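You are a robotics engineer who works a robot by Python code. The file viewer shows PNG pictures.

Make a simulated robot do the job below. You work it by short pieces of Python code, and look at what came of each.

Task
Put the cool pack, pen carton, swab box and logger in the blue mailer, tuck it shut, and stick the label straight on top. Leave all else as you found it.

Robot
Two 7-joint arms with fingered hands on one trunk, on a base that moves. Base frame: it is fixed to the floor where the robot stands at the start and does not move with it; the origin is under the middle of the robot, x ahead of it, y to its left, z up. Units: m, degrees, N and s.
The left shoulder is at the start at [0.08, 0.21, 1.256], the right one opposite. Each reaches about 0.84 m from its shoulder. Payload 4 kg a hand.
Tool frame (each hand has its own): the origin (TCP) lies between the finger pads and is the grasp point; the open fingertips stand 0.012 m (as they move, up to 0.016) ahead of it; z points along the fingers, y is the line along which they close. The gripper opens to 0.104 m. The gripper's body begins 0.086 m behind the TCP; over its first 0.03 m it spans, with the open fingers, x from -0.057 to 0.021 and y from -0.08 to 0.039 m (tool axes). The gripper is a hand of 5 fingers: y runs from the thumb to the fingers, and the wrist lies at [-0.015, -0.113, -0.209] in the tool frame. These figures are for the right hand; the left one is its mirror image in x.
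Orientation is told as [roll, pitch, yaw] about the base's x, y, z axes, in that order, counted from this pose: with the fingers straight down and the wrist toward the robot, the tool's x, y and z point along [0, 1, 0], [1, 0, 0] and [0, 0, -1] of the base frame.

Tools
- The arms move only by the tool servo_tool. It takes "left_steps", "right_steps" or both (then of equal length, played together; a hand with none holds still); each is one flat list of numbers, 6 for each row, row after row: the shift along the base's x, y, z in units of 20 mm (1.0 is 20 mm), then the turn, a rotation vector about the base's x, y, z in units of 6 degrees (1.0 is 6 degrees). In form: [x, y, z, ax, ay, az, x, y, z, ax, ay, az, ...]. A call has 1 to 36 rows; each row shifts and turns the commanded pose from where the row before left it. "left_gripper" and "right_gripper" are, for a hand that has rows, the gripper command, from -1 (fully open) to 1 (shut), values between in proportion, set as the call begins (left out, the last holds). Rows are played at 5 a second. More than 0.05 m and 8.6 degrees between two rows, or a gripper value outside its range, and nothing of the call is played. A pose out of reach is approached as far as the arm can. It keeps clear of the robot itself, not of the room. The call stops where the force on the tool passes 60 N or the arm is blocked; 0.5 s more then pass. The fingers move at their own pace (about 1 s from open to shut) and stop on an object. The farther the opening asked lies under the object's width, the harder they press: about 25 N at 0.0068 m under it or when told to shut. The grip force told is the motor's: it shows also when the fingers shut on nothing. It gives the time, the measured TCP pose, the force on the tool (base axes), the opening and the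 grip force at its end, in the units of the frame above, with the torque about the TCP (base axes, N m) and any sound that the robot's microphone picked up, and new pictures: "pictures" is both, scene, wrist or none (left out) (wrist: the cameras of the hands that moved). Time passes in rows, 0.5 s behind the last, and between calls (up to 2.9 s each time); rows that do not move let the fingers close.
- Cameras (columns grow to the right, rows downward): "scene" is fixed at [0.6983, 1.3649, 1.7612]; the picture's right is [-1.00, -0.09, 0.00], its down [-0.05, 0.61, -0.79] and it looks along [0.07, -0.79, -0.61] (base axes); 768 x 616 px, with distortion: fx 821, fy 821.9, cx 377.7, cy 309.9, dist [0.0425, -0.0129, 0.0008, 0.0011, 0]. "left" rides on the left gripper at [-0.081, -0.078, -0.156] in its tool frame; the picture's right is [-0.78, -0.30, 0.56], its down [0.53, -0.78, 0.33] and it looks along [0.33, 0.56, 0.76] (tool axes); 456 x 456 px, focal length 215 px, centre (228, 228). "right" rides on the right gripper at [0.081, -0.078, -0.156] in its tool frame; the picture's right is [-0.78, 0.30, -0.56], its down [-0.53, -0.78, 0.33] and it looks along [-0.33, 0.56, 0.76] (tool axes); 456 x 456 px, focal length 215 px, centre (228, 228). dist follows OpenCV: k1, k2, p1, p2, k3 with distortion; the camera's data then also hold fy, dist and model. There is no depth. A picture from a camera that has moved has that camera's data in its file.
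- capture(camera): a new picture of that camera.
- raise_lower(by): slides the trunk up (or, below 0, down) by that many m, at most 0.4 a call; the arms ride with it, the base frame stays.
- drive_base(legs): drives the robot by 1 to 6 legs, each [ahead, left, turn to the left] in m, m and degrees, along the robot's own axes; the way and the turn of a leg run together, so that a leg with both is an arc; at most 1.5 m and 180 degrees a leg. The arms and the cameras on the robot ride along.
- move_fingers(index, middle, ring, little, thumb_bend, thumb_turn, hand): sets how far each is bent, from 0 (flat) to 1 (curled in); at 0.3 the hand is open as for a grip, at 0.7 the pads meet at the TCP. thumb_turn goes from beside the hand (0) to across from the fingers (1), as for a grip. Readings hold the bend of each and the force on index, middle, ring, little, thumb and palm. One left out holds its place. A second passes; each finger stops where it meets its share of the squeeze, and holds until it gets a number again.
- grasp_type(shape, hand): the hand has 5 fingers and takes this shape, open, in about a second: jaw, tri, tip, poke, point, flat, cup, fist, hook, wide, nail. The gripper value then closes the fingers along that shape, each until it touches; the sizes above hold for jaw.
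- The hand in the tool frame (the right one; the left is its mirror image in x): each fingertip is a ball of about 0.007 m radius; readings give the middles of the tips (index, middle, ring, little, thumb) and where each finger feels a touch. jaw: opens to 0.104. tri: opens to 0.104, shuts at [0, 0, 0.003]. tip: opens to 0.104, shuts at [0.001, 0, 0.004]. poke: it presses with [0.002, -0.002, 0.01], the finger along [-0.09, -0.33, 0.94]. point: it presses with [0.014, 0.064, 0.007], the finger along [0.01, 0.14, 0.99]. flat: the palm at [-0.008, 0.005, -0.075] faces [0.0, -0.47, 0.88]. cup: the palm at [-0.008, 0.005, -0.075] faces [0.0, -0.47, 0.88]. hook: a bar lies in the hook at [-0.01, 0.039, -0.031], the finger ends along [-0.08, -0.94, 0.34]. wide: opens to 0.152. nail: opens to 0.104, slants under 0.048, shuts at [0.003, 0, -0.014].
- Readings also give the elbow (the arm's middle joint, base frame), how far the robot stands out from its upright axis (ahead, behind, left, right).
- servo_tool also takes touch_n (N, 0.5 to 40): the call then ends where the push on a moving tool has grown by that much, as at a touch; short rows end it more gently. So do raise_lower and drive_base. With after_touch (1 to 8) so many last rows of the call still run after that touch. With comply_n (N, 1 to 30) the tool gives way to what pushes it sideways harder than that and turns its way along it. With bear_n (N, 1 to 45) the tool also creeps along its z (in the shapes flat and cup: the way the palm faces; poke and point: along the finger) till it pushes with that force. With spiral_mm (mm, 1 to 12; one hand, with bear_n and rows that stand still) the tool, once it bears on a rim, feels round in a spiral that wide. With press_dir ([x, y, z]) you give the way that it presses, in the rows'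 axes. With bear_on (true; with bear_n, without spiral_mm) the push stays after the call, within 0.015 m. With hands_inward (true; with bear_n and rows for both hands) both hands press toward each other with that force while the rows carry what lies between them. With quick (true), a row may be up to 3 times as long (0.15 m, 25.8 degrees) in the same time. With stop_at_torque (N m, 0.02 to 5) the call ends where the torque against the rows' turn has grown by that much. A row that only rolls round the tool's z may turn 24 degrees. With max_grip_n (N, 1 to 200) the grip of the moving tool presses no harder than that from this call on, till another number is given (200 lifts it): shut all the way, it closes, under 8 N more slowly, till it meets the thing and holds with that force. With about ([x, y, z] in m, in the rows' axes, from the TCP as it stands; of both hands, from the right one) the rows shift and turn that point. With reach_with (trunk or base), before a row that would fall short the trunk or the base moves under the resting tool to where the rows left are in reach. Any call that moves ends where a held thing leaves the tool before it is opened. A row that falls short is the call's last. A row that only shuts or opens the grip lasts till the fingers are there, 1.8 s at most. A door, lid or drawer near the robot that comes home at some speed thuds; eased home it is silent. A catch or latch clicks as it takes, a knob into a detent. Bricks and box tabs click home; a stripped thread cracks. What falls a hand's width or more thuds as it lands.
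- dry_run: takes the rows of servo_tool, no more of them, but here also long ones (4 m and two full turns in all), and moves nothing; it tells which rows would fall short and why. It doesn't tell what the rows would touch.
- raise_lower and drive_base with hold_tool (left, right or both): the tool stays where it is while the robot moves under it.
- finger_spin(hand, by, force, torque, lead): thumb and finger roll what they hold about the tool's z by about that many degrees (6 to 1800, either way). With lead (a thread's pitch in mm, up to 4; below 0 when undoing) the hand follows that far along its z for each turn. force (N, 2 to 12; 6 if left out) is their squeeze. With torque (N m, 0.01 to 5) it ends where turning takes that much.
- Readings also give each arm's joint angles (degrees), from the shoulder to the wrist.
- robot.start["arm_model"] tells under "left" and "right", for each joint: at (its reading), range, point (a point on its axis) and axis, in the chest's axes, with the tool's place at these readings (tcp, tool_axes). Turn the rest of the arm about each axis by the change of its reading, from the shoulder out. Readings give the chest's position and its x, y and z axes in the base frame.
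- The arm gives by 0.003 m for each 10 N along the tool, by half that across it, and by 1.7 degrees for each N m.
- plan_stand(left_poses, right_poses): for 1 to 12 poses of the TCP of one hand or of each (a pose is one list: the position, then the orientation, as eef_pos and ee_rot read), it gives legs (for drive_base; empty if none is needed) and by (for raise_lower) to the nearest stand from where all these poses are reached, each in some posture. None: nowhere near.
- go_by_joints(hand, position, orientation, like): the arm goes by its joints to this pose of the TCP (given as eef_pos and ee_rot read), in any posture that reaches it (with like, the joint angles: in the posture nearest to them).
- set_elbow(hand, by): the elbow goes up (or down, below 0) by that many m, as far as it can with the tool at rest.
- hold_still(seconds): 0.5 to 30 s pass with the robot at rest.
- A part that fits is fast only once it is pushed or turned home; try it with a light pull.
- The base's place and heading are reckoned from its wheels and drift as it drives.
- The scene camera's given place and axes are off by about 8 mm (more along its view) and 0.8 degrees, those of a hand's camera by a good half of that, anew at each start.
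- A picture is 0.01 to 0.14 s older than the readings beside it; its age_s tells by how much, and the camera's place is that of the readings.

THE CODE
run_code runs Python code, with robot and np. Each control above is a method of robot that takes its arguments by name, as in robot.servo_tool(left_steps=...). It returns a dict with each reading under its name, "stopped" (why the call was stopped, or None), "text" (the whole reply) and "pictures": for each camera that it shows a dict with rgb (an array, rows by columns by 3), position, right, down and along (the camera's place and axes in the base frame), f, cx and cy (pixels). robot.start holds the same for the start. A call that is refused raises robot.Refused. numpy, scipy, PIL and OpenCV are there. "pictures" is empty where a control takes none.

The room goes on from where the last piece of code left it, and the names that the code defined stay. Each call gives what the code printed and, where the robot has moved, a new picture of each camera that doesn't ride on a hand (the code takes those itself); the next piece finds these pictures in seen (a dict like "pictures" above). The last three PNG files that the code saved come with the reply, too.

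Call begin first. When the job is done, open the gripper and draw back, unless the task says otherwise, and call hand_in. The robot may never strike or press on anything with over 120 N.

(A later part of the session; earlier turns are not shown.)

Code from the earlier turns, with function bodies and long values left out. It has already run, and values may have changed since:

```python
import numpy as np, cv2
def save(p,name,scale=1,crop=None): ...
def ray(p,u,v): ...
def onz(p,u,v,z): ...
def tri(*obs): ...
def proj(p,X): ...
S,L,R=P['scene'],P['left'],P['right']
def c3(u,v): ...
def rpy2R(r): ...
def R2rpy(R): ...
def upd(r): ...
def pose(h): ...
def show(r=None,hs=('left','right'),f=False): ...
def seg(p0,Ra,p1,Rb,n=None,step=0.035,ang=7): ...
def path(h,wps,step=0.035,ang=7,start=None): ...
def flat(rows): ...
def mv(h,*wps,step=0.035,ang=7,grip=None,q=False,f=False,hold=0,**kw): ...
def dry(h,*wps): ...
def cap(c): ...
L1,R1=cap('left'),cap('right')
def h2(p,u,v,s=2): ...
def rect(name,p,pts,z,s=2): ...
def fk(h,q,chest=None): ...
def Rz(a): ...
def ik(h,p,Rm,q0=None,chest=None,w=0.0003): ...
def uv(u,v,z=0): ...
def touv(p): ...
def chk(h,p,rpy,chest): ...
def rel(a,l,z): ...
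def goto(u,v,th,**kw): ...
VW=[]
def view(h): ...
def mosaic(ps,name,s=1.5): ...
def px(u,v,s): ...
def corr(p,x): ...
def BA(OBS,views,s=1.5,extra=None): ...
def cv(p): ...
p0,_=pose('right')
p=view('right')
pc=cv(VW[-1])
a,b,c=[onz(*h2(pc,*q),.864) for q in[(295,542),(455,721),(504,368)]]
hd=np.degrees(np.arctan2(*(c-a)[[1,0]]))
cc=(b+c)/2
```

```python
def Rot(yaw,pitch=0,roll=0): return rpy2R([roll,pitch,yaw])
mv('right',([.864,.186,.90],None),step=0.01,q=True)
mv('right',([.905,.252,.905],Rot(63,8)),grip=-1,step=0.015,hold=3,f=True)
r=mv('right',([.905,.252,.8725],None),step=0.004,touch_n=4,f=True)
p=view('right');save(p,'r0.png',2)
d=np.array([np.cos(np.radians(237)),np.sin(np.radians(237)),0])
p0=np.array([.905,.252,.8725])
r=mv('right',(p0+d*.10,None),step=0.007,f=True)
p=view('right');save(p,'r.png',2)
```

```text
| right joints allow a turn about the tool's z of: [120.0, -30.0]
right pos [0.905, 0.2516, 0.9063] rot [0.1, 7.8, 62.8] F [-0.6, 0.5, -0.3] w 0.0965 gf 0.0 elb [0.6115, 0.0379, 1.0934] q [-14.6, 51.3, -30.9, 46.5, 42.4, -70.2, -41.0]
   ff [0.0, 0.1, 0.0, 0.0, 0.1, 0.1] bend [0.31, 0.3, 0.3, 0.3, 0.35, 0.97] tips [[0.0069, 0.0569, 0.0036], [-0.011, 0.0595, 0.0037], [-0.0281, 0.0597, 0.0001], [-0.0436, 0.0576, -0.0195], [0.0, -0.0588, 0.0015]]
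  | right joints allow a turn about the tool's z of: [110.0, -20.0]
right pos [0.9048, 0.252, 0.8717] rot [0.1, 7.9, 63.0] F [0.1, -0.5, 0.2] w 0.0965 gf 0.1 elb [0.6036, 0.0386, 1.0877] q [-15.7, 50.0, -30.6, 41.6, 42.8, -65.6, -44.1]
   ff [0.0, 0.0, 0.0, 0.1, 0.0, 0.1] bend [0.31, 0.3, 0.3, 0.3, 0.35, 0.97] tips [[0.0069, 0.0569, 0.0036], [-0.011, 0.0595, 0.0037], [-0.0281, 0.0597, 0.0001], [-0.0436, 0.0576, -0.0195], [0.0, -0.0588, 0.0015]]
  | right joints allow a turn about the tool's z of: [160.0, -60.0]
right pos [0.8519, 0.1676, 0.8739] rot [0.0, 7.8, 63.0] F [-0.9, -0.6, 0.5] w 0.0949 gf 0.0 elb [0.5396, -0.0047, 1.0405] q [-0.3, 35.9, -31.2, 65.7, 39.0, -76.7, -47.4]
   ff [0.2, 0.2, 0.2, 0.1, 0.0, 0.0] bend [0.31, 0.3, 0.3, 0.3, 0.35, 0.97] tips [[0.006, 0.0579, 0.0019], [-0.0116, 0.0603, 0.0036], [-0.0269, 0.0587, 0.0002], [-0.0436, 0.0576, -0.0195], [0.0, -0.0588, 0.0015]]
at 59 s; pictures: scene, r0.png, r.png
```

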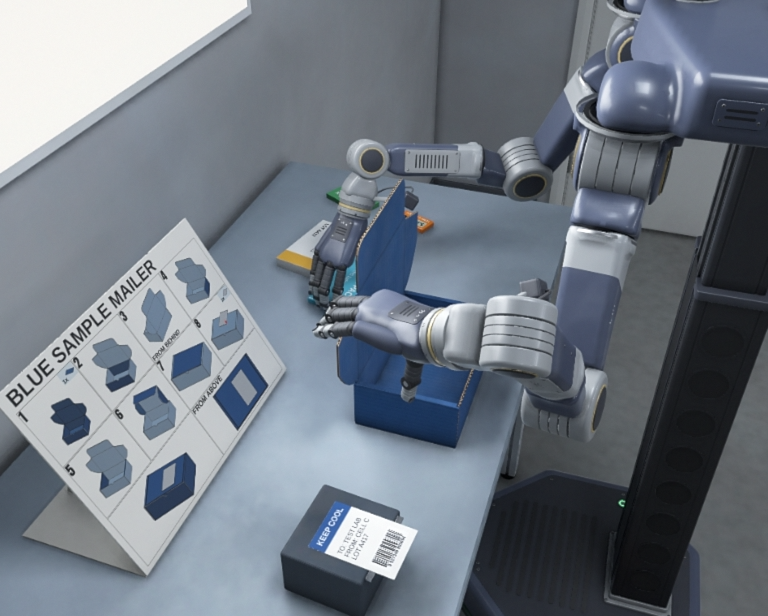

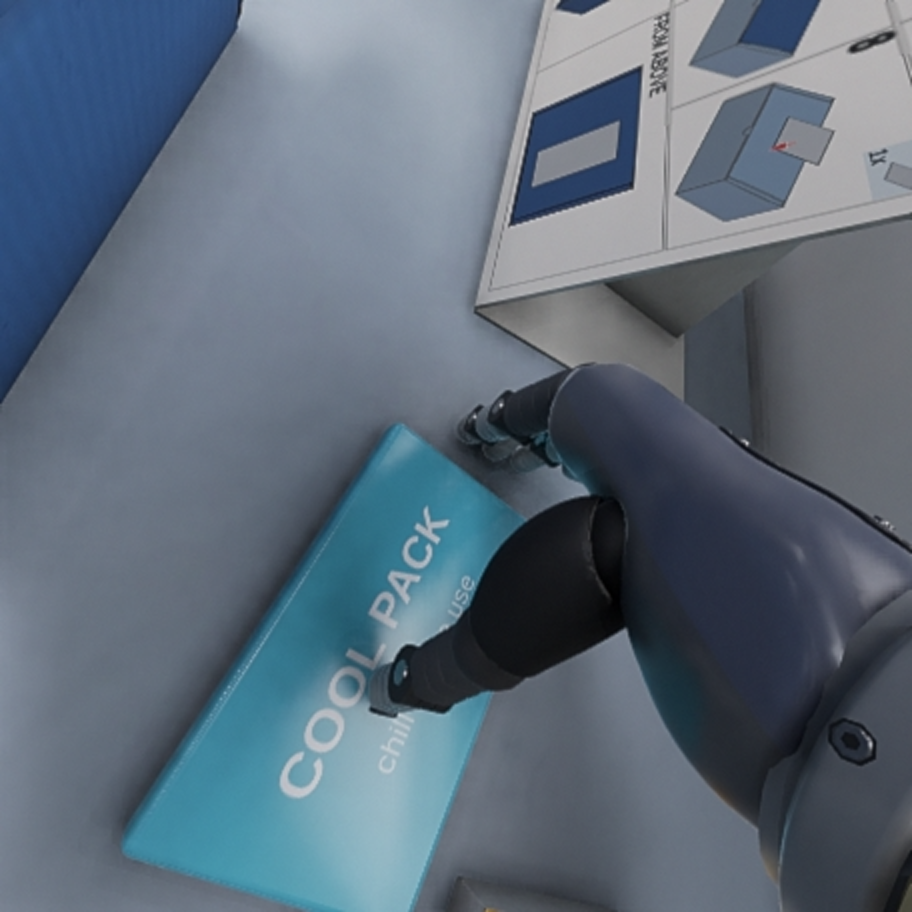

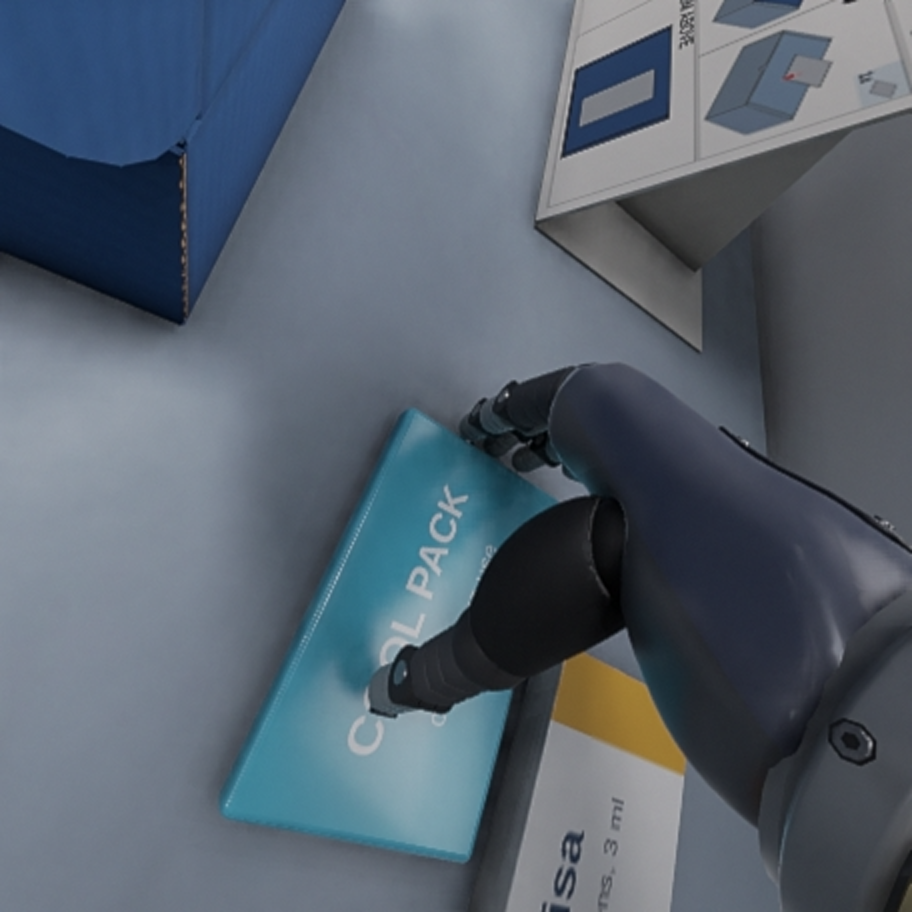

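```python
def abc(pc,pts,z=.864):
    a,b,c=[onz(*h2(pc,*q),z) for q in pts]
    hd=np.degrees(np.arctan2(*(c-a)[[1,0]]));cc=(b+c)/2
    print(a,b,c,'centre',cc,'hd',hd,'len',np.linalg.norm(c-a),np.linalg.norm(b-a));return cc,hd
pc=cv(VW[-1]);abc(pc,[(224,812),(468,858),(410,409)])
print('carton',onz(*h2(pc,566,660),.872),onz(*h2(pc,510,911),.872))
mv('right',([.84,.148,.8725],Rot(52,8)),([.81,.113,.8725],Rot(48,8)),step=0.006,ang=2,f=True)
p=view('right');save(p,'r.png',2)
```

```text
[0.7778 0.0783 0.864 ] [0.869  0.0397 0.864 ] [0.8405 0.2264 0.864 ] centre [0.8547 0.1331 0.864 ] hd 67.06785968153363 len 0.1608434591645567 0.09904736713105566
carton [0.9222 0.1084 0.872 ] [0.883  0.0219 0.872 ]
  | right joints allow a turn about the tool's z of: [190.0, -110.0]
right pos [0.8101, 0.1147, 0.8719] rot [0.2, 8.1, 48.4] F [0.7, 1.4, -0.4] w 0.0949 gf 0.0 elb [0.4806, -0.0088, 1.0136] q [8.7, 23.5, -29.1, 81.8, 29.8, -79.8, -38.9]
   ff [0.0, 0.0, 0.3, 0.0, 0.0, 0.0] bend [0.32, 0.3, 0.3, 0.3, 0.35, 0.97] tips [[0.0062, 0.058, 0.0031], [-0.0116, 0.0603, 0.0036], [-0.0272, 0.0604, -0.0001], [-0.0436, 0.0576, -0.0195], [0.0, -0.0588, 0.0015]]
at 64 s; pictures: scene, r.png
```

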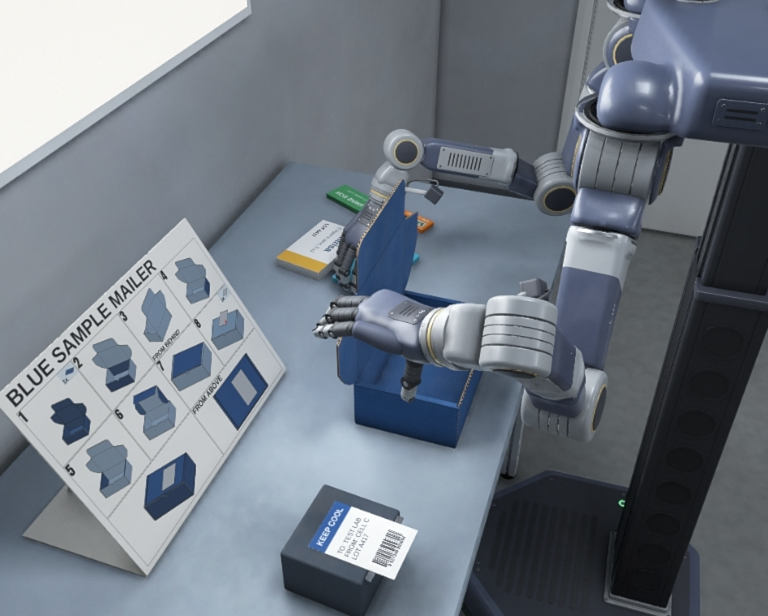

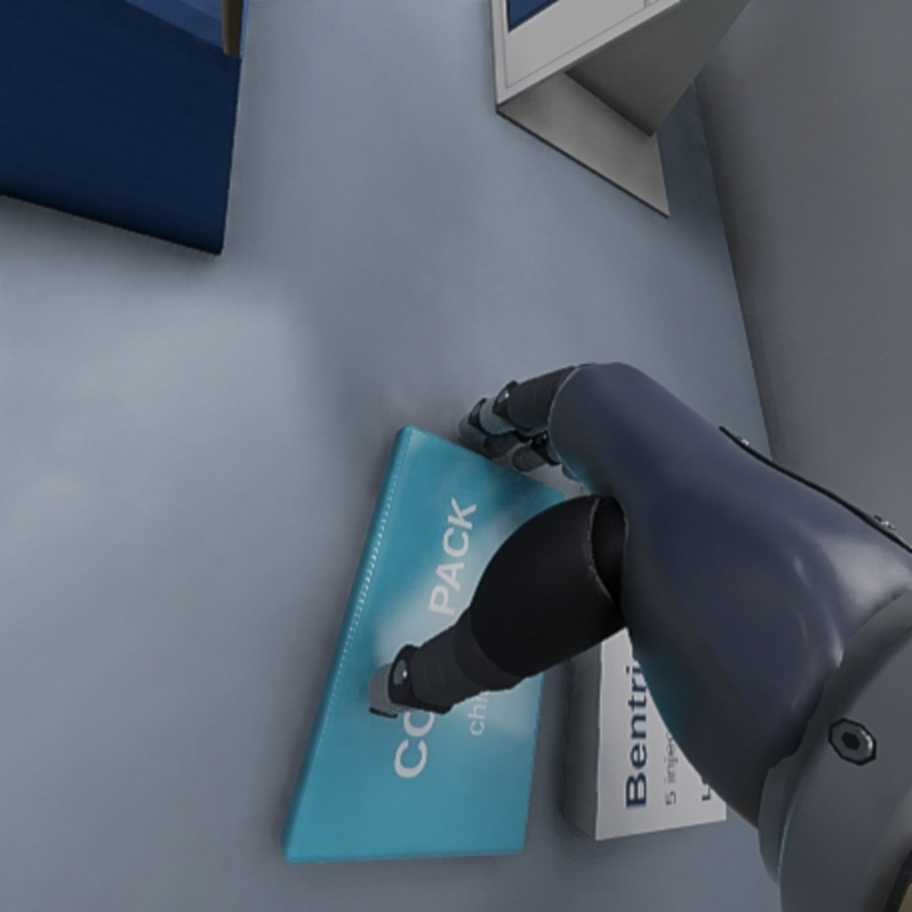

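```python
pc=cv(VW[-1]);abc(pc,[(287,857),(523,850),(407,428)])
print('carton',onz(*h2(pc,596,839),.872),onz(*h2(pc,603,645),.872),onz(*h2(pc,725,820),.872))
print('box',onz(*h2(pc,220,254),.85),onz(*h2(pc,0,194),.85))
```

```text
[0.7314 0.0253 0.864 ] [ 0.8188 -0.0237  0.864 ] [0.8092 0.1643 0.864 ] centre [0.814  0.0703 0.864 ] hd 60.73507493190668 len 0.15926468851985184 0.1002601473555971
carton [ 0.8522 -0.0347  0.872 ] [0.8875 0.0381 0.872 ] [ 0.9436 -0.0773  0.872 ]
box [0.7462 0.2536 0.85  ] [0.6791 0.2679 0.85  ]
at 64 s; pictures: none, as the robot has not moved
```

```python
mv('right',([.772,.082,.8725],Rot(50,8)),step=0.006,ang=2,f=True)
mv('right',([.777,.088,.88],None),([.777,.07,.94],None),step=0.015,q=True)
mv('right',([.77,.02,.97],Rot(20)),([.77,.01,.97],Rot(-22)))
r=upd(robot.grasp_type(shape='wide',hand='right'));show(r,('right',),True)
p=view('right');save(p,'r.png',2)
```

```text
| right joints allow a turn about the tool's z of: [130.0, -150.0]
right pos [0.7718, 0.0815, 0.8725] rot [-0.1, 7.8, 49.8] F [0.4, 0.7, 0.0] w 0.0949 gf 0.1 elb [0.4413, -0.0028, 1.0029] q [15.5, 16.3, -27.6, 90.0, 29.3, -84.3, -47.0]
   ff [0.0, 0.1, 0.4, 0.0, 0.0, 0.0] bend [0.32, 0.3, 0.3, 0.3, 0.35, 0.97] tips [[0.0062, 0.058, 0.0031], [-0.0116, 0.0603, 0.0036], [-0.0267, 0.0585, -0.0001], [-0.0436, 0.0576, -0.0195], [0.0, -0.0588, 0.0015]]
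  | right joints allow a turn about the tool's z of: [50.0, -230.0]
right pos [0.7703, 0.0124, 0.9694] rot [-0.3, 0.2, -22.3] F [-1.2, 0.3, 0.1] w 0.0949 gf 0.0 elb [0.4223, 0.0128, 0.9948] q [10.7, 11.2, -26.0, 113.5, -11.0, -90.1, 23.4]
right pos [0.7704, 0.0124, 0.9697] rot [-0.3, 0.2, -22.2] F [-0.1, 0.3, -0.4] w 0.1491 gf 0.1 elb [0.4223, 0.0128, 0.9948] q [10.7, 11.3, -26.0, 113.5, -10.9, -90.1, 23.2]
   ff [0.0, 0.0, 0.0, 0.0, 0.0, 0.0] bend [0.14, 0.18, 0.16, 0.06, 0.0, 1.0] tips [[0.0062, 0.0826, -0.0142], [-0.0105, 0.0795, -0.0108], [-0.0273, 0.079, -0.0134], [-0.0432, 0.0731, -0.0325], [0.0005, -0.0829, -0.0143]]
at 75 s; pictures: scene, r.png
```

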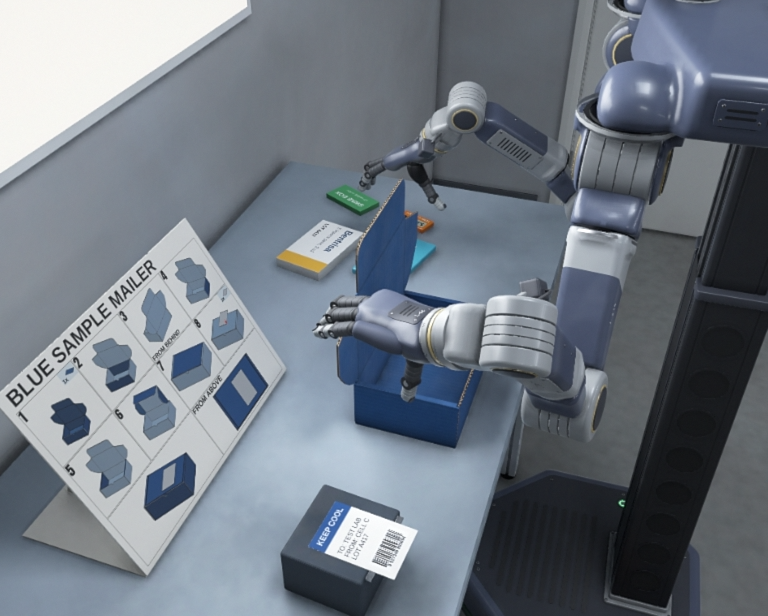

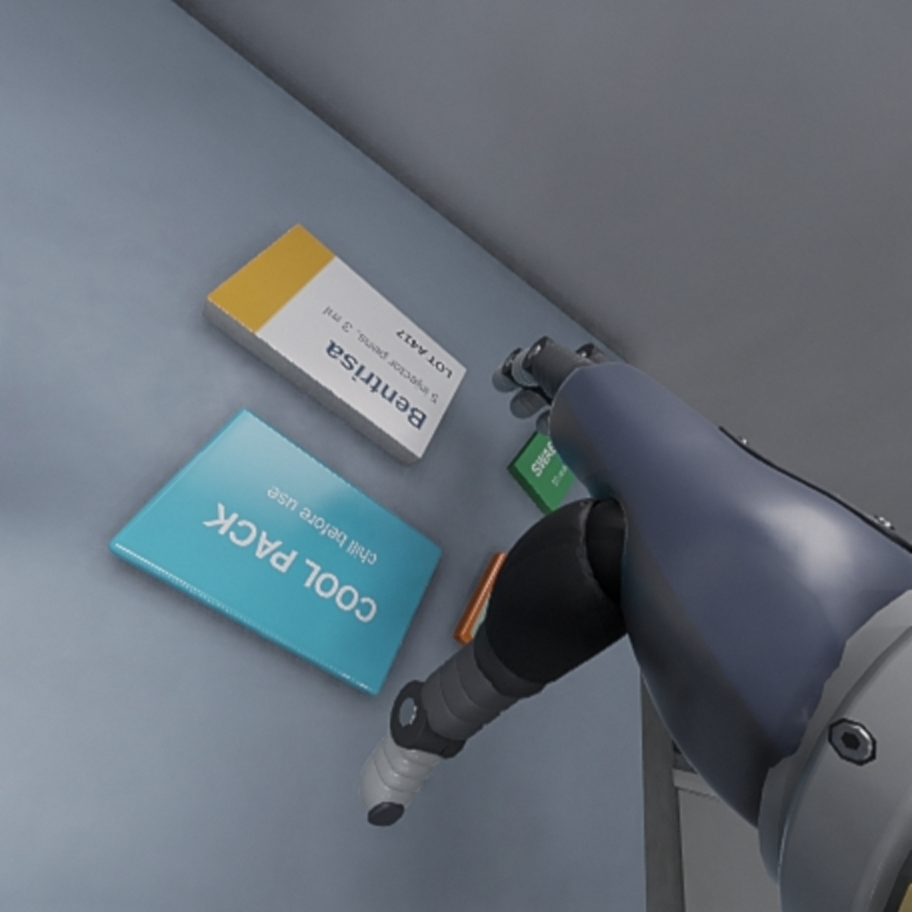

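```python
pc=cv(VW[-1]);X=rect('cool',pc,[(112,544),(245,409),(443,549),(376,693)],.864)
XC=rect('carton',pc,[(207,297),(298,224),(467,370),(420,458)],.872)
def rpose(X):
    c=X.mean(0);e=[X[1]-X[0],X[2]-X[1],X[3]-X[2],X[0]-X[3]]
    s=e[0]-e[2];l=e[1]-e[3]
    a1=np.degrees(np.arctan2(s[1],s[0]));a2=np.degrees(np.arctan2(l[1],l[0]))+90
    return c,(a1*.4+a2*.6)
c,yw=rpose(X);print(c,yw)
Rg=Rot(yw,-1);g=c+Rg[:,0]*0.003
mv('right',([g[0],g[1],.90],Rg),grip=-0.62,step=0.02,hold=3,f=True)
p=view('right');save(p,'r.png',2)
```

```text
cool c [0.78   0.0372 0.864 ] sides [0.0972, 0.1596, 0.0994, 0.1584] hd [-26.7, -116.0, 152.5, 63.2]
[[ 0.772   0.1302  0.864 ]
 [ 0.8588  0.0865  0.864 ]
 [ 0.7888 -0.057   0.864 ]
 [ 0.7006 -0.0111  0.864 ]]
carton c [0.9331 0.0228 0.872 ] sides [0.1016, 0.1692, 0.103, 0.1678] hd [-24.6, -114.8, 154.6, 64.8]
[[ 0.9226  0.1203  0.872 ]
 [ 1.015   0.078   0.872 ]
 [ 0.944  -0.0756  0.872 ]
 [ 0.851  -0.0315  0.872 ]]
[0.78   0.0372 0.864 ] -26.68301505413126
  | right joints allow a turn about the tool's z of: [170.0, -230.0]
right pos [0.7803, 0.0386, 0.8982] rot [0.3, -1.0, -26.7] F [-0.1, -0.1, 0.5] w 0.123 gf 0.0 elb [0.3938, 0.0247, 0.9941] q [6.8, 5.2, -28.6, 103.4, -19.7, -76.9, 36.5]
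   ff [0.1, 0.0, 0.0, 0.0, 0.0, 0.0] bend [0.26, 0.25, 0.24, 0.19, 0.0, 0.98] tips [[0.0059, 0.0676, -0.0029], [-0.0114, 0.0692, -0.0014], [-0.0273, 0.0687, -0.0052], [-0.0433, 0.0659, -0.0253], [-0.0003, -0.0694, -0.0039]]
at 76 s; pictures: scene, r.png
```

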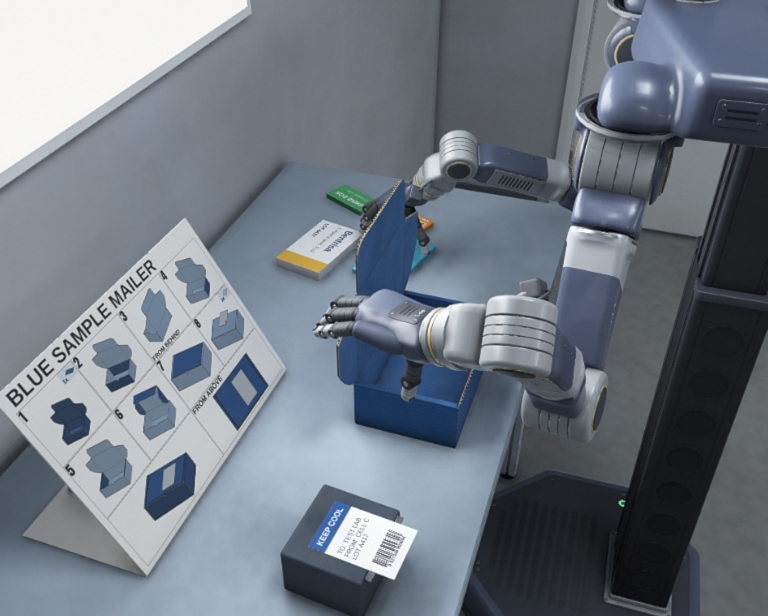

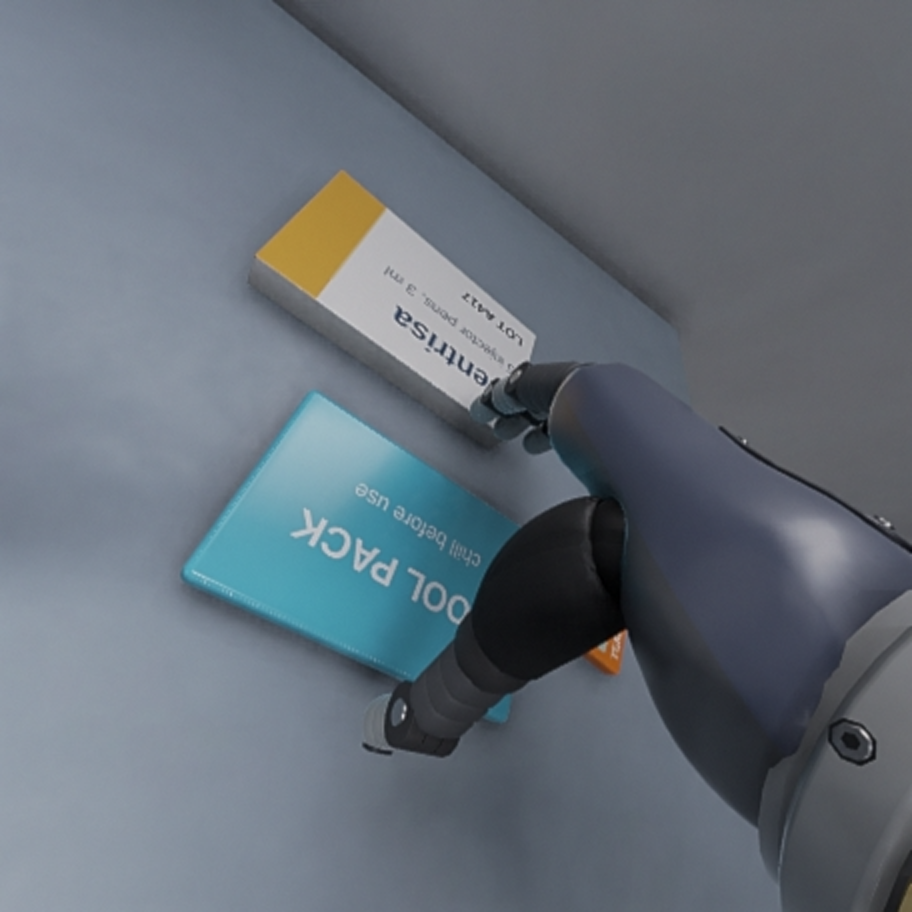

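```python
mv('right',([g[0],g[1],.875],Rg),step=0.01,q=True)
mv('right',([g[0],g[1],.8615],Rg),step=0.004,touch_n=5,f=True)
mv('right',hold=8,grip=0.0,max_grip_n=16,f=True)
p=view('right');save(p,'r0.png',2)
mv('right',([g[0],g[1],.89],None),step=0.005,hold=3,f=True)
p=view('right');save(p,'r.png',2)
```

```text
| right joints allow a turn about the tool's z of: [160.0, -220.0]
right pos [0.7811, 0.0409, 0.8634] rot [-0.4, -1.1, -26.7] F [0.1, 0.8, 0.5] w 0.1229 gf 0.0 elb [0.3825, 0.0277, 0.9925] q [6.6, 3.2, -28.4, 97.9, -21.8, -70.3, 38.7]
   ff [0.1, 0.0, 0.0, 0.0, 0.0, 0.0] bend [0.26, 0.25, 0.24, 0.19, 0.0, 0.98] tips [[0.0059, 0.0676, -0.0029], [-0.0114, 0.0692, -0.0014], [-0.0273, 0.0687, -0.0052], [-0.0433, 0.0659, -0.0253], [-0.0003, -0.0694, -0.0039]]
  | right joints allow a turn about the tool's z of: [160.0, -220.0]
right pos [0.7821, 0.0394, 0.8645] rot [-0.4, -1.0, -26.6] F [0.6, -0.4, 2.3] w 0.0957 gf 15.9 elb [0.3825, 0.0277, 0.9925] q [6.6, 3.2, -28.4, 98.0, -21.7, -70.4, 38.7]
   ff [10.0, 5.9, 2.3, 0.0, 16.6, 0.0] bend [0.32, 0.34, 0.34, 0.4, 0.34, 0.97] tips [[0.0058, 0.056, 0.0039], [-0.0108, 0.0534, 0.0041], [-0.0282, 0.0544, 0.0005], [-0.0433, 0.0482, -0.0139], [0.0001, -0.0569, 0.003]]
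STOPPED: stopped in row 6 (right hand): the held thing left the tool; the commanded pose is now the measured one
  | right joints allow a turn about the tool's z of: [70.0, -230.0]
  | stopped in row 6 (right hand): the held thing left the tool; the commanded pose is now the measured one
right pos [0.7816, 0.0413, 0.8803] rot [-0.4, -1.0, -26.6] F [0.6, 0.2, 0.8] w 0.046 gf 15.9 elb [0.3885, 0.0238, 0.9925] q [6.3, 4.4, -28.4, 100.6, -21.0, -73.9, 37.6]
   ff [0.1, 0.1, 0.0, 0.1, 0.1, 0.0] bend [0.49, 0.45, 0.37, 0.43, 0.48, 1.0] tips [[0.0057, 0.0338, 0.0054], [-0.0103, 0.0391, 0.0044], [-0.027, 0.0493, 0.0009], [-0.0415, 0.044, -0.0135], [0.0012, -0.0225, 0.0032]]
at 82 s; pictures: scene, r0.png, r.png
```

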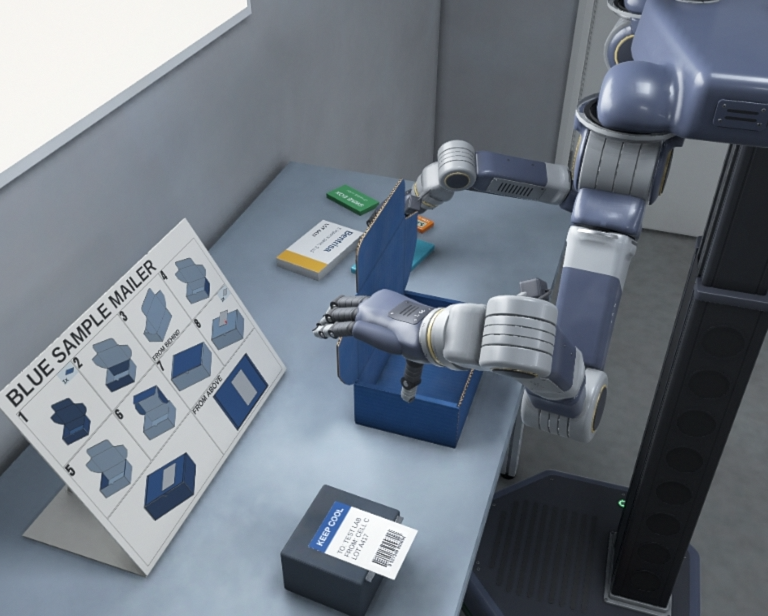

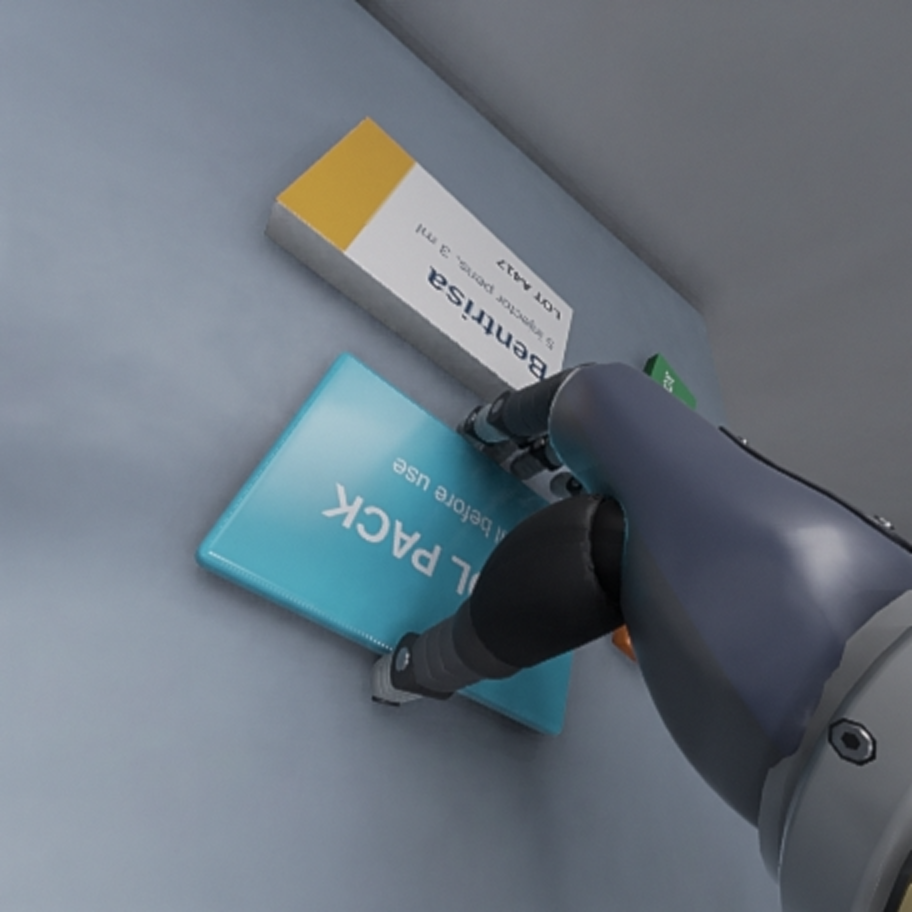

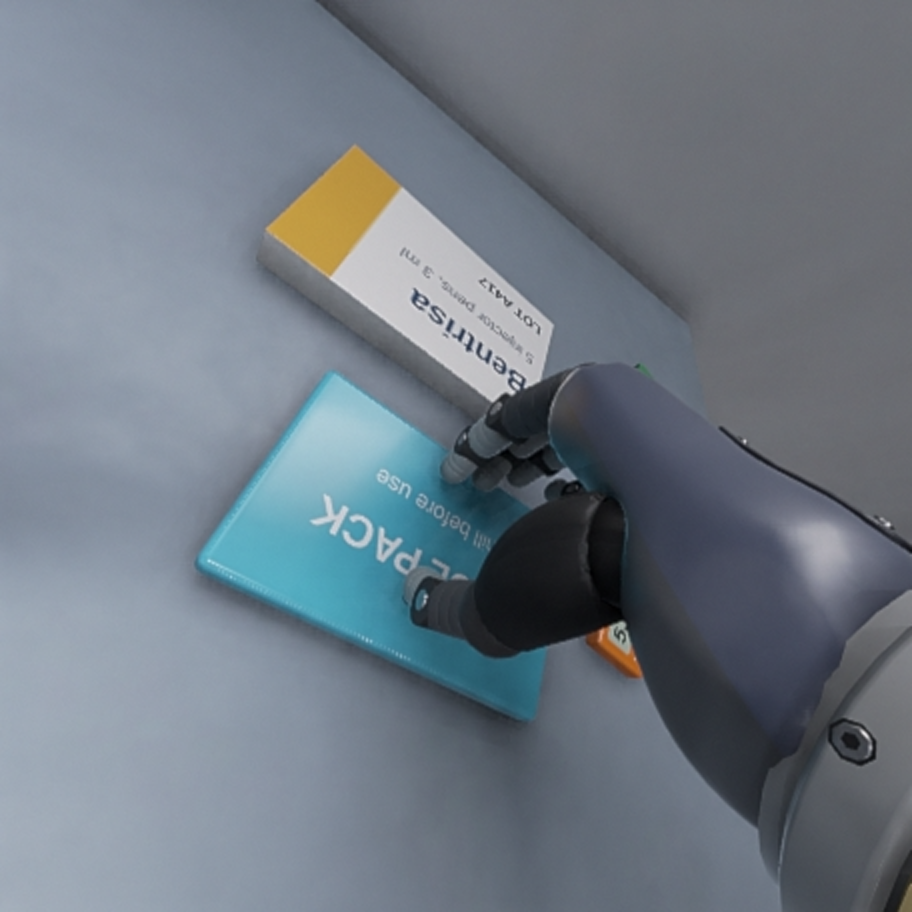

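```python
mv('right',([g[0],g[1],.895],Rg),grip=-0.62,step=0.01,hold=5,q=True)
p=view('right');pc=cv(p)
def blob(p,lo,hi):
    hsv=cv2.cvtColor(p['rgb'],cv2.COLOR_RGB2HSV);return cv2.inRange(hsv,np.array(lo),np.array(hi))
abc(cv(VW[-2]),[(198,563),(531,719),(332,373)])
mv('right',([g[0],g[1],.872],Rg),step=0.01,q=True)
r=mv('right',([g[0],g[1],.845],Rg),step=0.003,touch_n=4,f=True)
r=mv('right',hold=10,grip=-0.3,max_grip_n=10,bear_n=2,f=True)
print(r['text'])
p=view('right');save(p,'r.png',2)
```

```text
[0.7719 0.1294 0.864 ] [ 0.7015 -0.0139  0.864 ] [0.8605 0.0848 0.864 ] centre [0.781  0.0355 0.864 ] hd -26.689674710590886 len 0.09917857275036833 0.15957198707448042
STOPPED: stopped in row 9 (right hand): the force on the tool changed by as much as was asked; the commanded pose now lies on the row's line, as far along as the tool got
  | right joints allow a turn about the tool's z of: [160.0, -220.0]
  | stopped in row 9 (right hand): the force on the tool changed by as much as was asked; the commanded pose now lies on the row's line, as far along as the tool got
right pos [0.7815, 0.0404, 0.8542] rot [0.3, -1.2, -27.0] F [-0.6, -0.1, 1.6] w 0.1221 gf 0.0 elb [0.377, 0.0288, 0.9945] q [6.5, 2.3, -27.7, 97.0, -22.1, -68.2, 39.3]
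   ff [0.1, 0.6, 0.0, 0.0, 1.1, 0.0] bend [0.25, 0.25, 0.24, 0.18, 0.0, 1.0] tips [[0.0065, 0.0682, -0.002], [-0.0114, 0.0689, -0.0016], [-0.0263, 0.0688, -0.0055], [-0.0429, 0.0662, -0.0257], [-0.0001, -0.0684, -0.0034]]
  | right joints allow a turn about the tool's z of: [160.0, -220.0]
right pos [0.7806, 0.0414, 0.8607] rot [0.0, -1.5, -27.0] F [0.3, -0.5, 1.2] w 0.1021 gf 10.4 elb [0.3782, 0.0301, 0.9945] q [6.2, 2.5, -27.9, 97.9, -22.4, -69.4, 39.3]
   ff [5.7, 2.6, 2.0, 0.0, 8.7, 0.0] bend [0.33, 0.31, 0.34, 0.37, 0.3, 0.97] tips [[0.0061, 0.0549, 0.0042], [-0.0104, 0.058, 0.0032], [-0.0273, 0.0545, 0.0014], [-0.0426, 0.0512, -0.016], [-0.0007, -0.0582, 0.0018]]
time_s: 90.1
left_eef_pos: [0.7605, 0.6623, 1.1381]
left_ee_rot: [0.0, -25.0, -34.9]
left_contact_force: [0.2, 0.1, 0.1]
left_mean force: [0.06, 0.01, -0.03]
left_wrist_torque: [0.03, 0.03, -0.03]
left_grip_width: 0.1038
left_grip_force: 0.1
left_shape: jaw
left_bend: [0.3, 0.3, 0.3, 0.3, 0.3, 0.97]
left_finger forces: [0.0, 0.0, 0.0, 0.1, 0.0, 0.0]
left_fingertips: [[-0.0061, 0.0583, 0.0029], [0.0113, 0.0583, 0.0042], [0.0273, 0.0599, -0.0005], [0.0434, 0.057, -0.0189], [-0.0007, -0.0596, 0.0017]]
left_joint angles: [84.5, 38.8, -6.5, 98.3, 81.2, -115.2, -48.6]
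left_elbow: [0.522, 0.6121, 1.0491]
right_eef_pos: [0.7806, 0.0414, 0.8607]
right_ee_rot: [0.0, -1.5, -27.0]
right_contact_force: [0.3, -0.5, 1.2]
right_mean force: [-0.16, 0.06, 4.08]
right_wrist_torque: [-0.07, -0.1, 0.0]
right_grip_width: 0.1021
right_grip_force: 10.4
right_shape: wide
right_bend: [0.33, 0.31, 0.34, 0.37, 0.3, 0.97]
right_finger forces: [5.7, 2.6, 2.0, 0.0, 8.7, 0.0]
right_fingertips: [[0.0061, 0.0549, 0.0042], [-0.0104, 0.058, 0.0032], [-0.0273, 0.0545, 0.0014], [-0.0426, 0.0512, -0.016], [-0.0007, -0.0582, 0.0018]]
right_touch: [[0.0062, 0.0495, -0.0031], [-0.0087, 0.0616, 0.0126], [-0.0265, 0.0487, -0.0001], -, [0.0002, -0.0511, -0.0039]]
right_joint angles: [6.2, 2.5, -27.9, 97.9, -22.4, -69.4, 39.3]
right_elbow: [0.3782, 0.0301, 0.9945]
right joints allow a turn about the tool's z of: [160.0, -220.0]
trunk travel left (down, up): [-0.67, 0.17]
robot x, y, heading: [0.3509, 0.259, -12.1]
stands out: [0.537, 0.27, 0.626, 0.28]
chest position: [0.3532, 0.2589, 1.2939]
chest axes: [[0.9787, -0.2052, -0.0013], [0.2052, 0.9787, -0.0011], [0.0015, 0.0009, 1.0]]
at 90 s; pictures: scene, r.png
```

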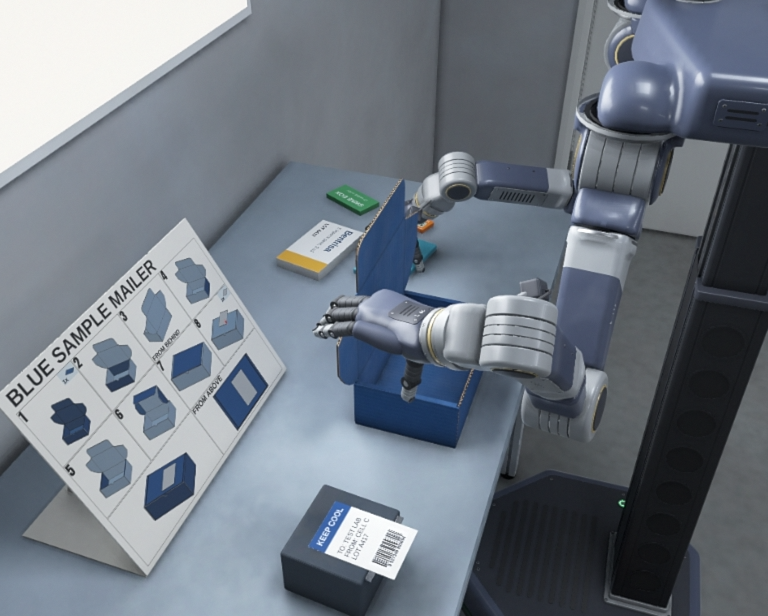

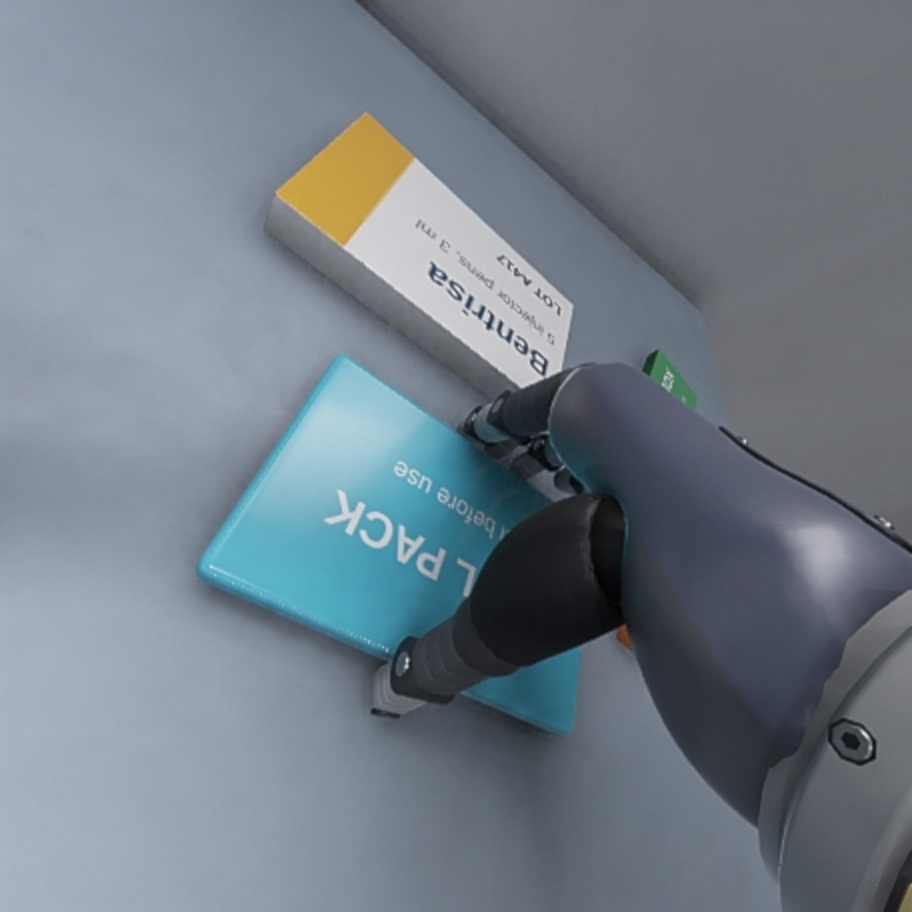

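```python
def info(r,h): print('   mean',r.get(h+'_mean force'),'torque',r.get(h+'_wrist_torque'),'touch',r.get(h+'_touch'))
r=mv('right',hold=4,grip=-0.1,max_grip_n=14,f=True);info(r,'right')
p0,_=pose('right')
r=mv('right',(p0+[0,0,.012],None),step=0.002,hold=4,f=True);info(r,'right')
p=view('right');save(p,'r.png',2)
```

```text
| right joints allow a turn about the tool's z of: [160.0, -220.0]
right pos [0.7805, 0.0416, 0.8608] rot [-0.1, -1.4, -27.0] F [0.8, 0.3, 2.5] w 0.0944 gf 13.9 elb [0.3793, 0.0289, 0.993] q [6.2, 2.6, -27.9, 97.9, -22.3, -69.5, 39.3]
   ff [11.5, 4.2, 2.3, 0.0, 16.1, 0.1] bend [0.34, 0.33, 0.34, 0.39, 0.33, 0.98] tips [[0.0065, 0.0545, 0.0036], [-0.0104, 0.0551, 0.004], [-0.0276, 0.0546, -0.0007], [-0.0428, 0.05, -0.0156], [-0.0008, -0.0579, 0.0021]]
   mean [-0.04, -0.31, 2.24] torque [-0.11, -0.06, 0.01] touch [[0.0055, 0.0488, -0.0024], [-0.0096, 0.0549, 0.01], [-0.0275, 0.05, 0.0004], None, [-0.0005, -0.051, -0.0035]]
  | right joints allow a turn about the tool's z of: [160.0, -230.0]
right pos [0.7804, 0.0401, 0.8696] rot [0.1, -1.2, -27.0] F [0.6, -0.5, -2.1] w 0.0994 gf 14.1 elb [0.3845, 0.0291, 0.9948] q [6.1, 3.2, -27.8, 99.5, -21.6, -71.6, 38.5]
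   ff [10.2, 2.0, 2.8, 0.0, 14.6, 0.0] bend [0.34, 0.33, 0.34, 0.39, 0.31, 0.98] tips [[0.0065, 0.0545, 0.0036], [-0.0116, 0.0537, 0.0038], [-0.0273, 0.0534, 0.001], [-0.0428, 0.05, -0.0156], [-0.001, -0.0583, 0.0012]]
   mean [-0.19, -0.23, -2.12] torque [0.02, -0.03, -0.01] touch [[0.0059, 0.0489, -0.0041], [-0.0109, 0.0489, 0.0042], [-0.0269, 0.0492, -0.0002], None, [-0.0003, -0.0508, -0.005]]
at 93 s; pictures: scene, r.png
```

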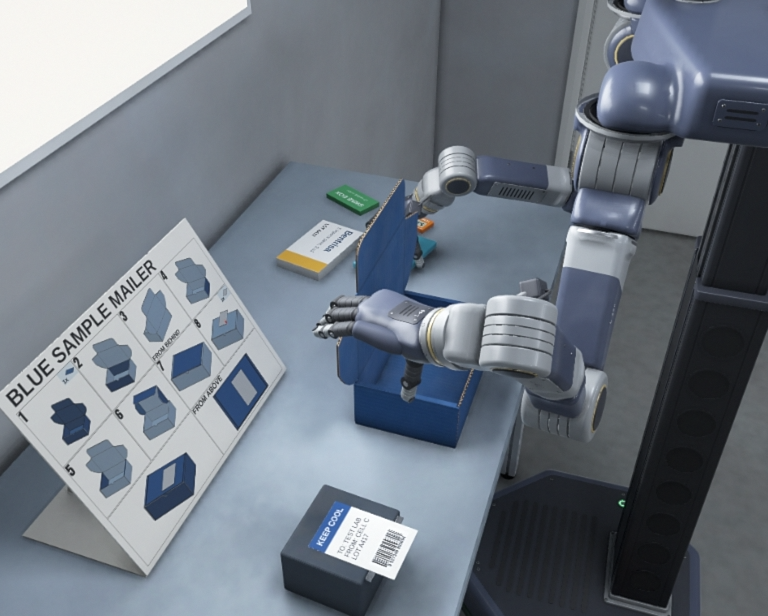

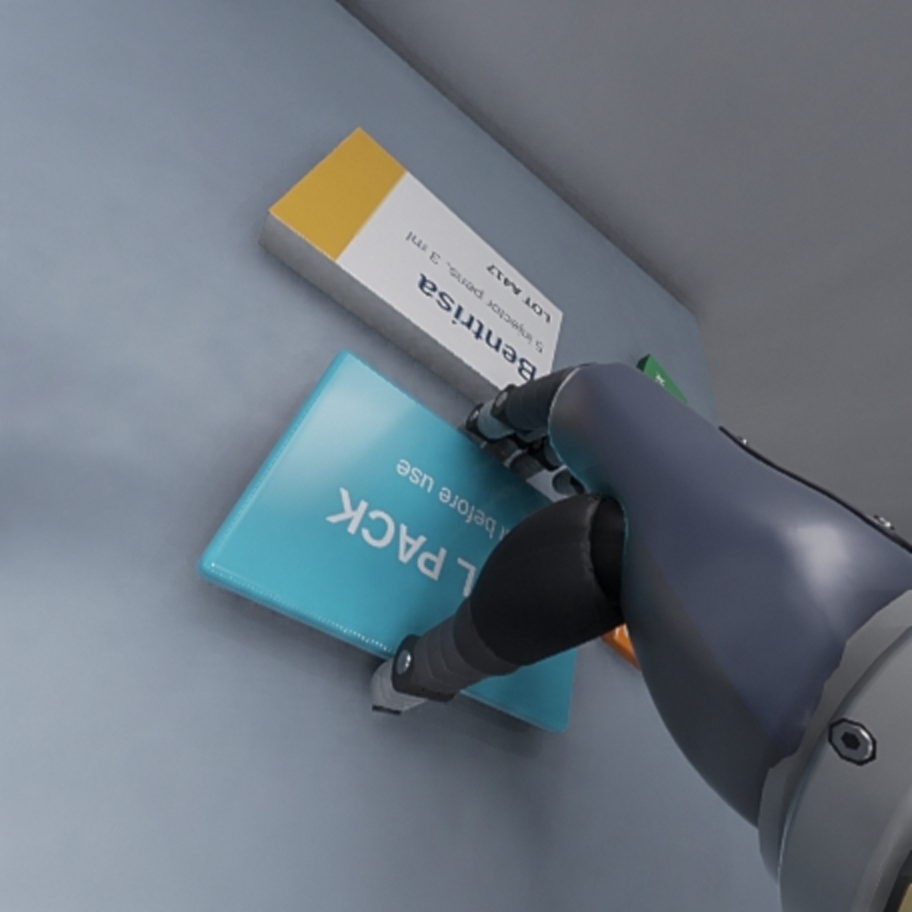

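```python
r=upd(robot.hold_still(seconds=4));show(r,('right',),True);info(r,'right')
p2=view('right')
def corners_teal(p):
    m=blob(p,(85,100,90),(100,255,255));ys,xs=np.nonzero(m);return len(xs),xs.mean().round(2),ys.mean().round(2),xs.min(),ys.min(),ys.max()
print(corners_teal(p),corners_teal(p2))
pl=view('left');save(pl,'l.png',2)
```

```text
right pos [0.7805, 0.0401, 0.8696] rot [0.1, -1.2, -27.0] F [-0.2, 0.5, -2.5] w 0.0993 gf 14.0 elb [0.3845, 0.0291, 0.9948] q [6.1, 3.2, -27.8, 99.5, -21.7, -71.6, 38.5]
   ff [11.4, 1.6, 2.1, 0.0, 14.4, 0.1] bend [0.34, 0.34, 0.34, 0.39, 0.33, 0.97] tips [[0.0065, 0.0545, 0.0036], [-0.0095, 0.054, 0.0036], [-0.0273, 0.0534, 0.001], [-0.0428, 0.05, -0.0156], [-0.0006, -0.0583, 0.0021]]
   mean [0.03, 0.0, -2.0] torque [0.0, -0.05, 0.01] touch [[0.0058, 0.0481, -0.0036], [-0.0101, 0.0477, 0.0045], [-0.0271, 0.0489, 0.001], None, [0.0006, -0.0519, -0.0054]]
(11488, np.float64(189.05), np.float64(276.27), np.int64(99), np.int64(175), np.int64(365)) (10669, np.float64(184.71), np.float64(275.19), np.int64(98), np.int64(176), np.int64(366))
at 97 s; pictures: scene, l.png
```

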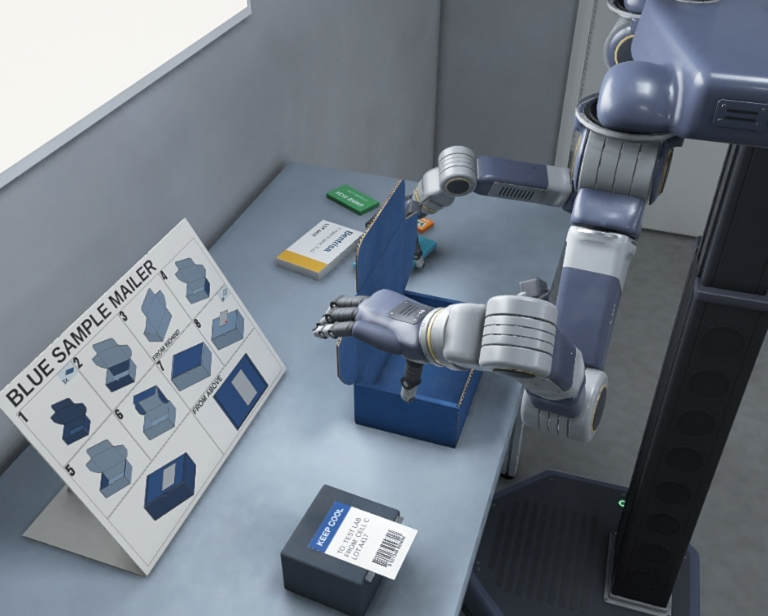

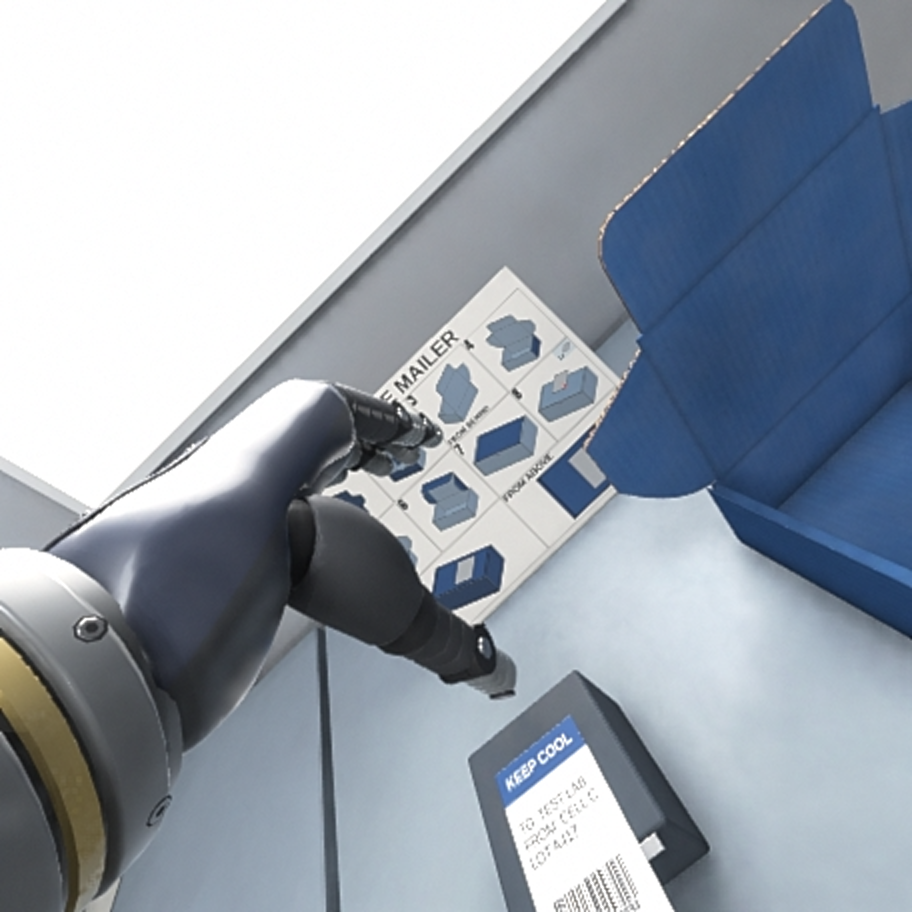

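```python
BY=-12.5;BC=np.array([.695,.3935,0])
def bx(a,b,z): return BC+Rz(BY)@np.array([a,b,0])+[0,0,z]
def tobx(p): return Rz(-BY)@(np.array(p)-BC)
Rb=Rot(BY,-1.2)
r=mv('right',([.76,.05,.885],None),(bx(-.01,-.27,.885),Rb),step=0.012,ang=2,f=True)
r=upd(robot.raise_lower(by=0.085));show(r,f=True)
p=view('right');save(p,'r0.png',2)
```

```text
| right joints allow a turn about the tool's z of: [190.0, -120.0]
right pos [0.6273, 0.133, 0.8864] rot [-0.1, -1.2, -12.2] F [-0.2, -0.4, -2.2] w 0.0984 gf 14.1 elb [0.2298, 0.0445, 1.0394] q [-5.0, -28.3, -32.3, 121.5, -36.5, -65.0, 36.3]
   ff [12.0, 1.3, 2.2, 0.0, 14.9, 0.0] bend [0.35, 0.34, 0.34, 0.39, 0.3, 0.98] tips [[0.0058, 0.0531, 0.0037], [-0.0114, 0.0544, 0.0041], [-0.0273, 0.0534, 0.001], [-0.0428, 0.05, -0.0156], [-0.0006, -0.0583, 0.0021]]
left pos [0.7609, 0.662, 1.2236] rot [-0.1, -25.0, -34.9] F [-0.3, -0.2, 0.3] w 0.1038 gf 0.0 elb [0.5234, 0.6094, 1.1335] q [84.4, 38.7, -6.4, 98.2, 81.0, -115.2, -48.8]
   ff [0.0, 0.1, 0.1, 0.0, 0.0, 0.0] bend [0.3, 0.3, 0.3, 0.3, 0.3, 0.97] tips [[-0.0061, 0.0583, 0.0029], [0.0113, 0.0583, 0.0042], [0.0273, 0.0599, -0.0005], [0.0434, 0.057, -0.0189], [-0.0007, -0.0596, 0.0017]]
right pos [0.6275, 0.1335, 0.9715] rot [-0.1, -1.2, -12.2] F [0.3, 0.0, -1.9] w 0.0984 gf 13.7 elb [0.2273, 0.0453, 1.1237] q [-4.2, -28.5, -32.6, 121.4, -36.5, -64.5, 35.9]
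   ff [12.1, 1.3, 2.2, 0.0, 14.7, 0.0] bend [0.35, 0.34, 0.34, 0.39, 0.3, 0.98] tips [[0.0058, 0.0531, 0.0037], [-0.0114, 0.0544, 0.0041], [-0.0273, 0.0534, 0.001], [-0.0428, 0.05, -0.0156], [-0.0006, -0.0583, 0.0021]]
at 103 s; pictures: scene, r0.png
```

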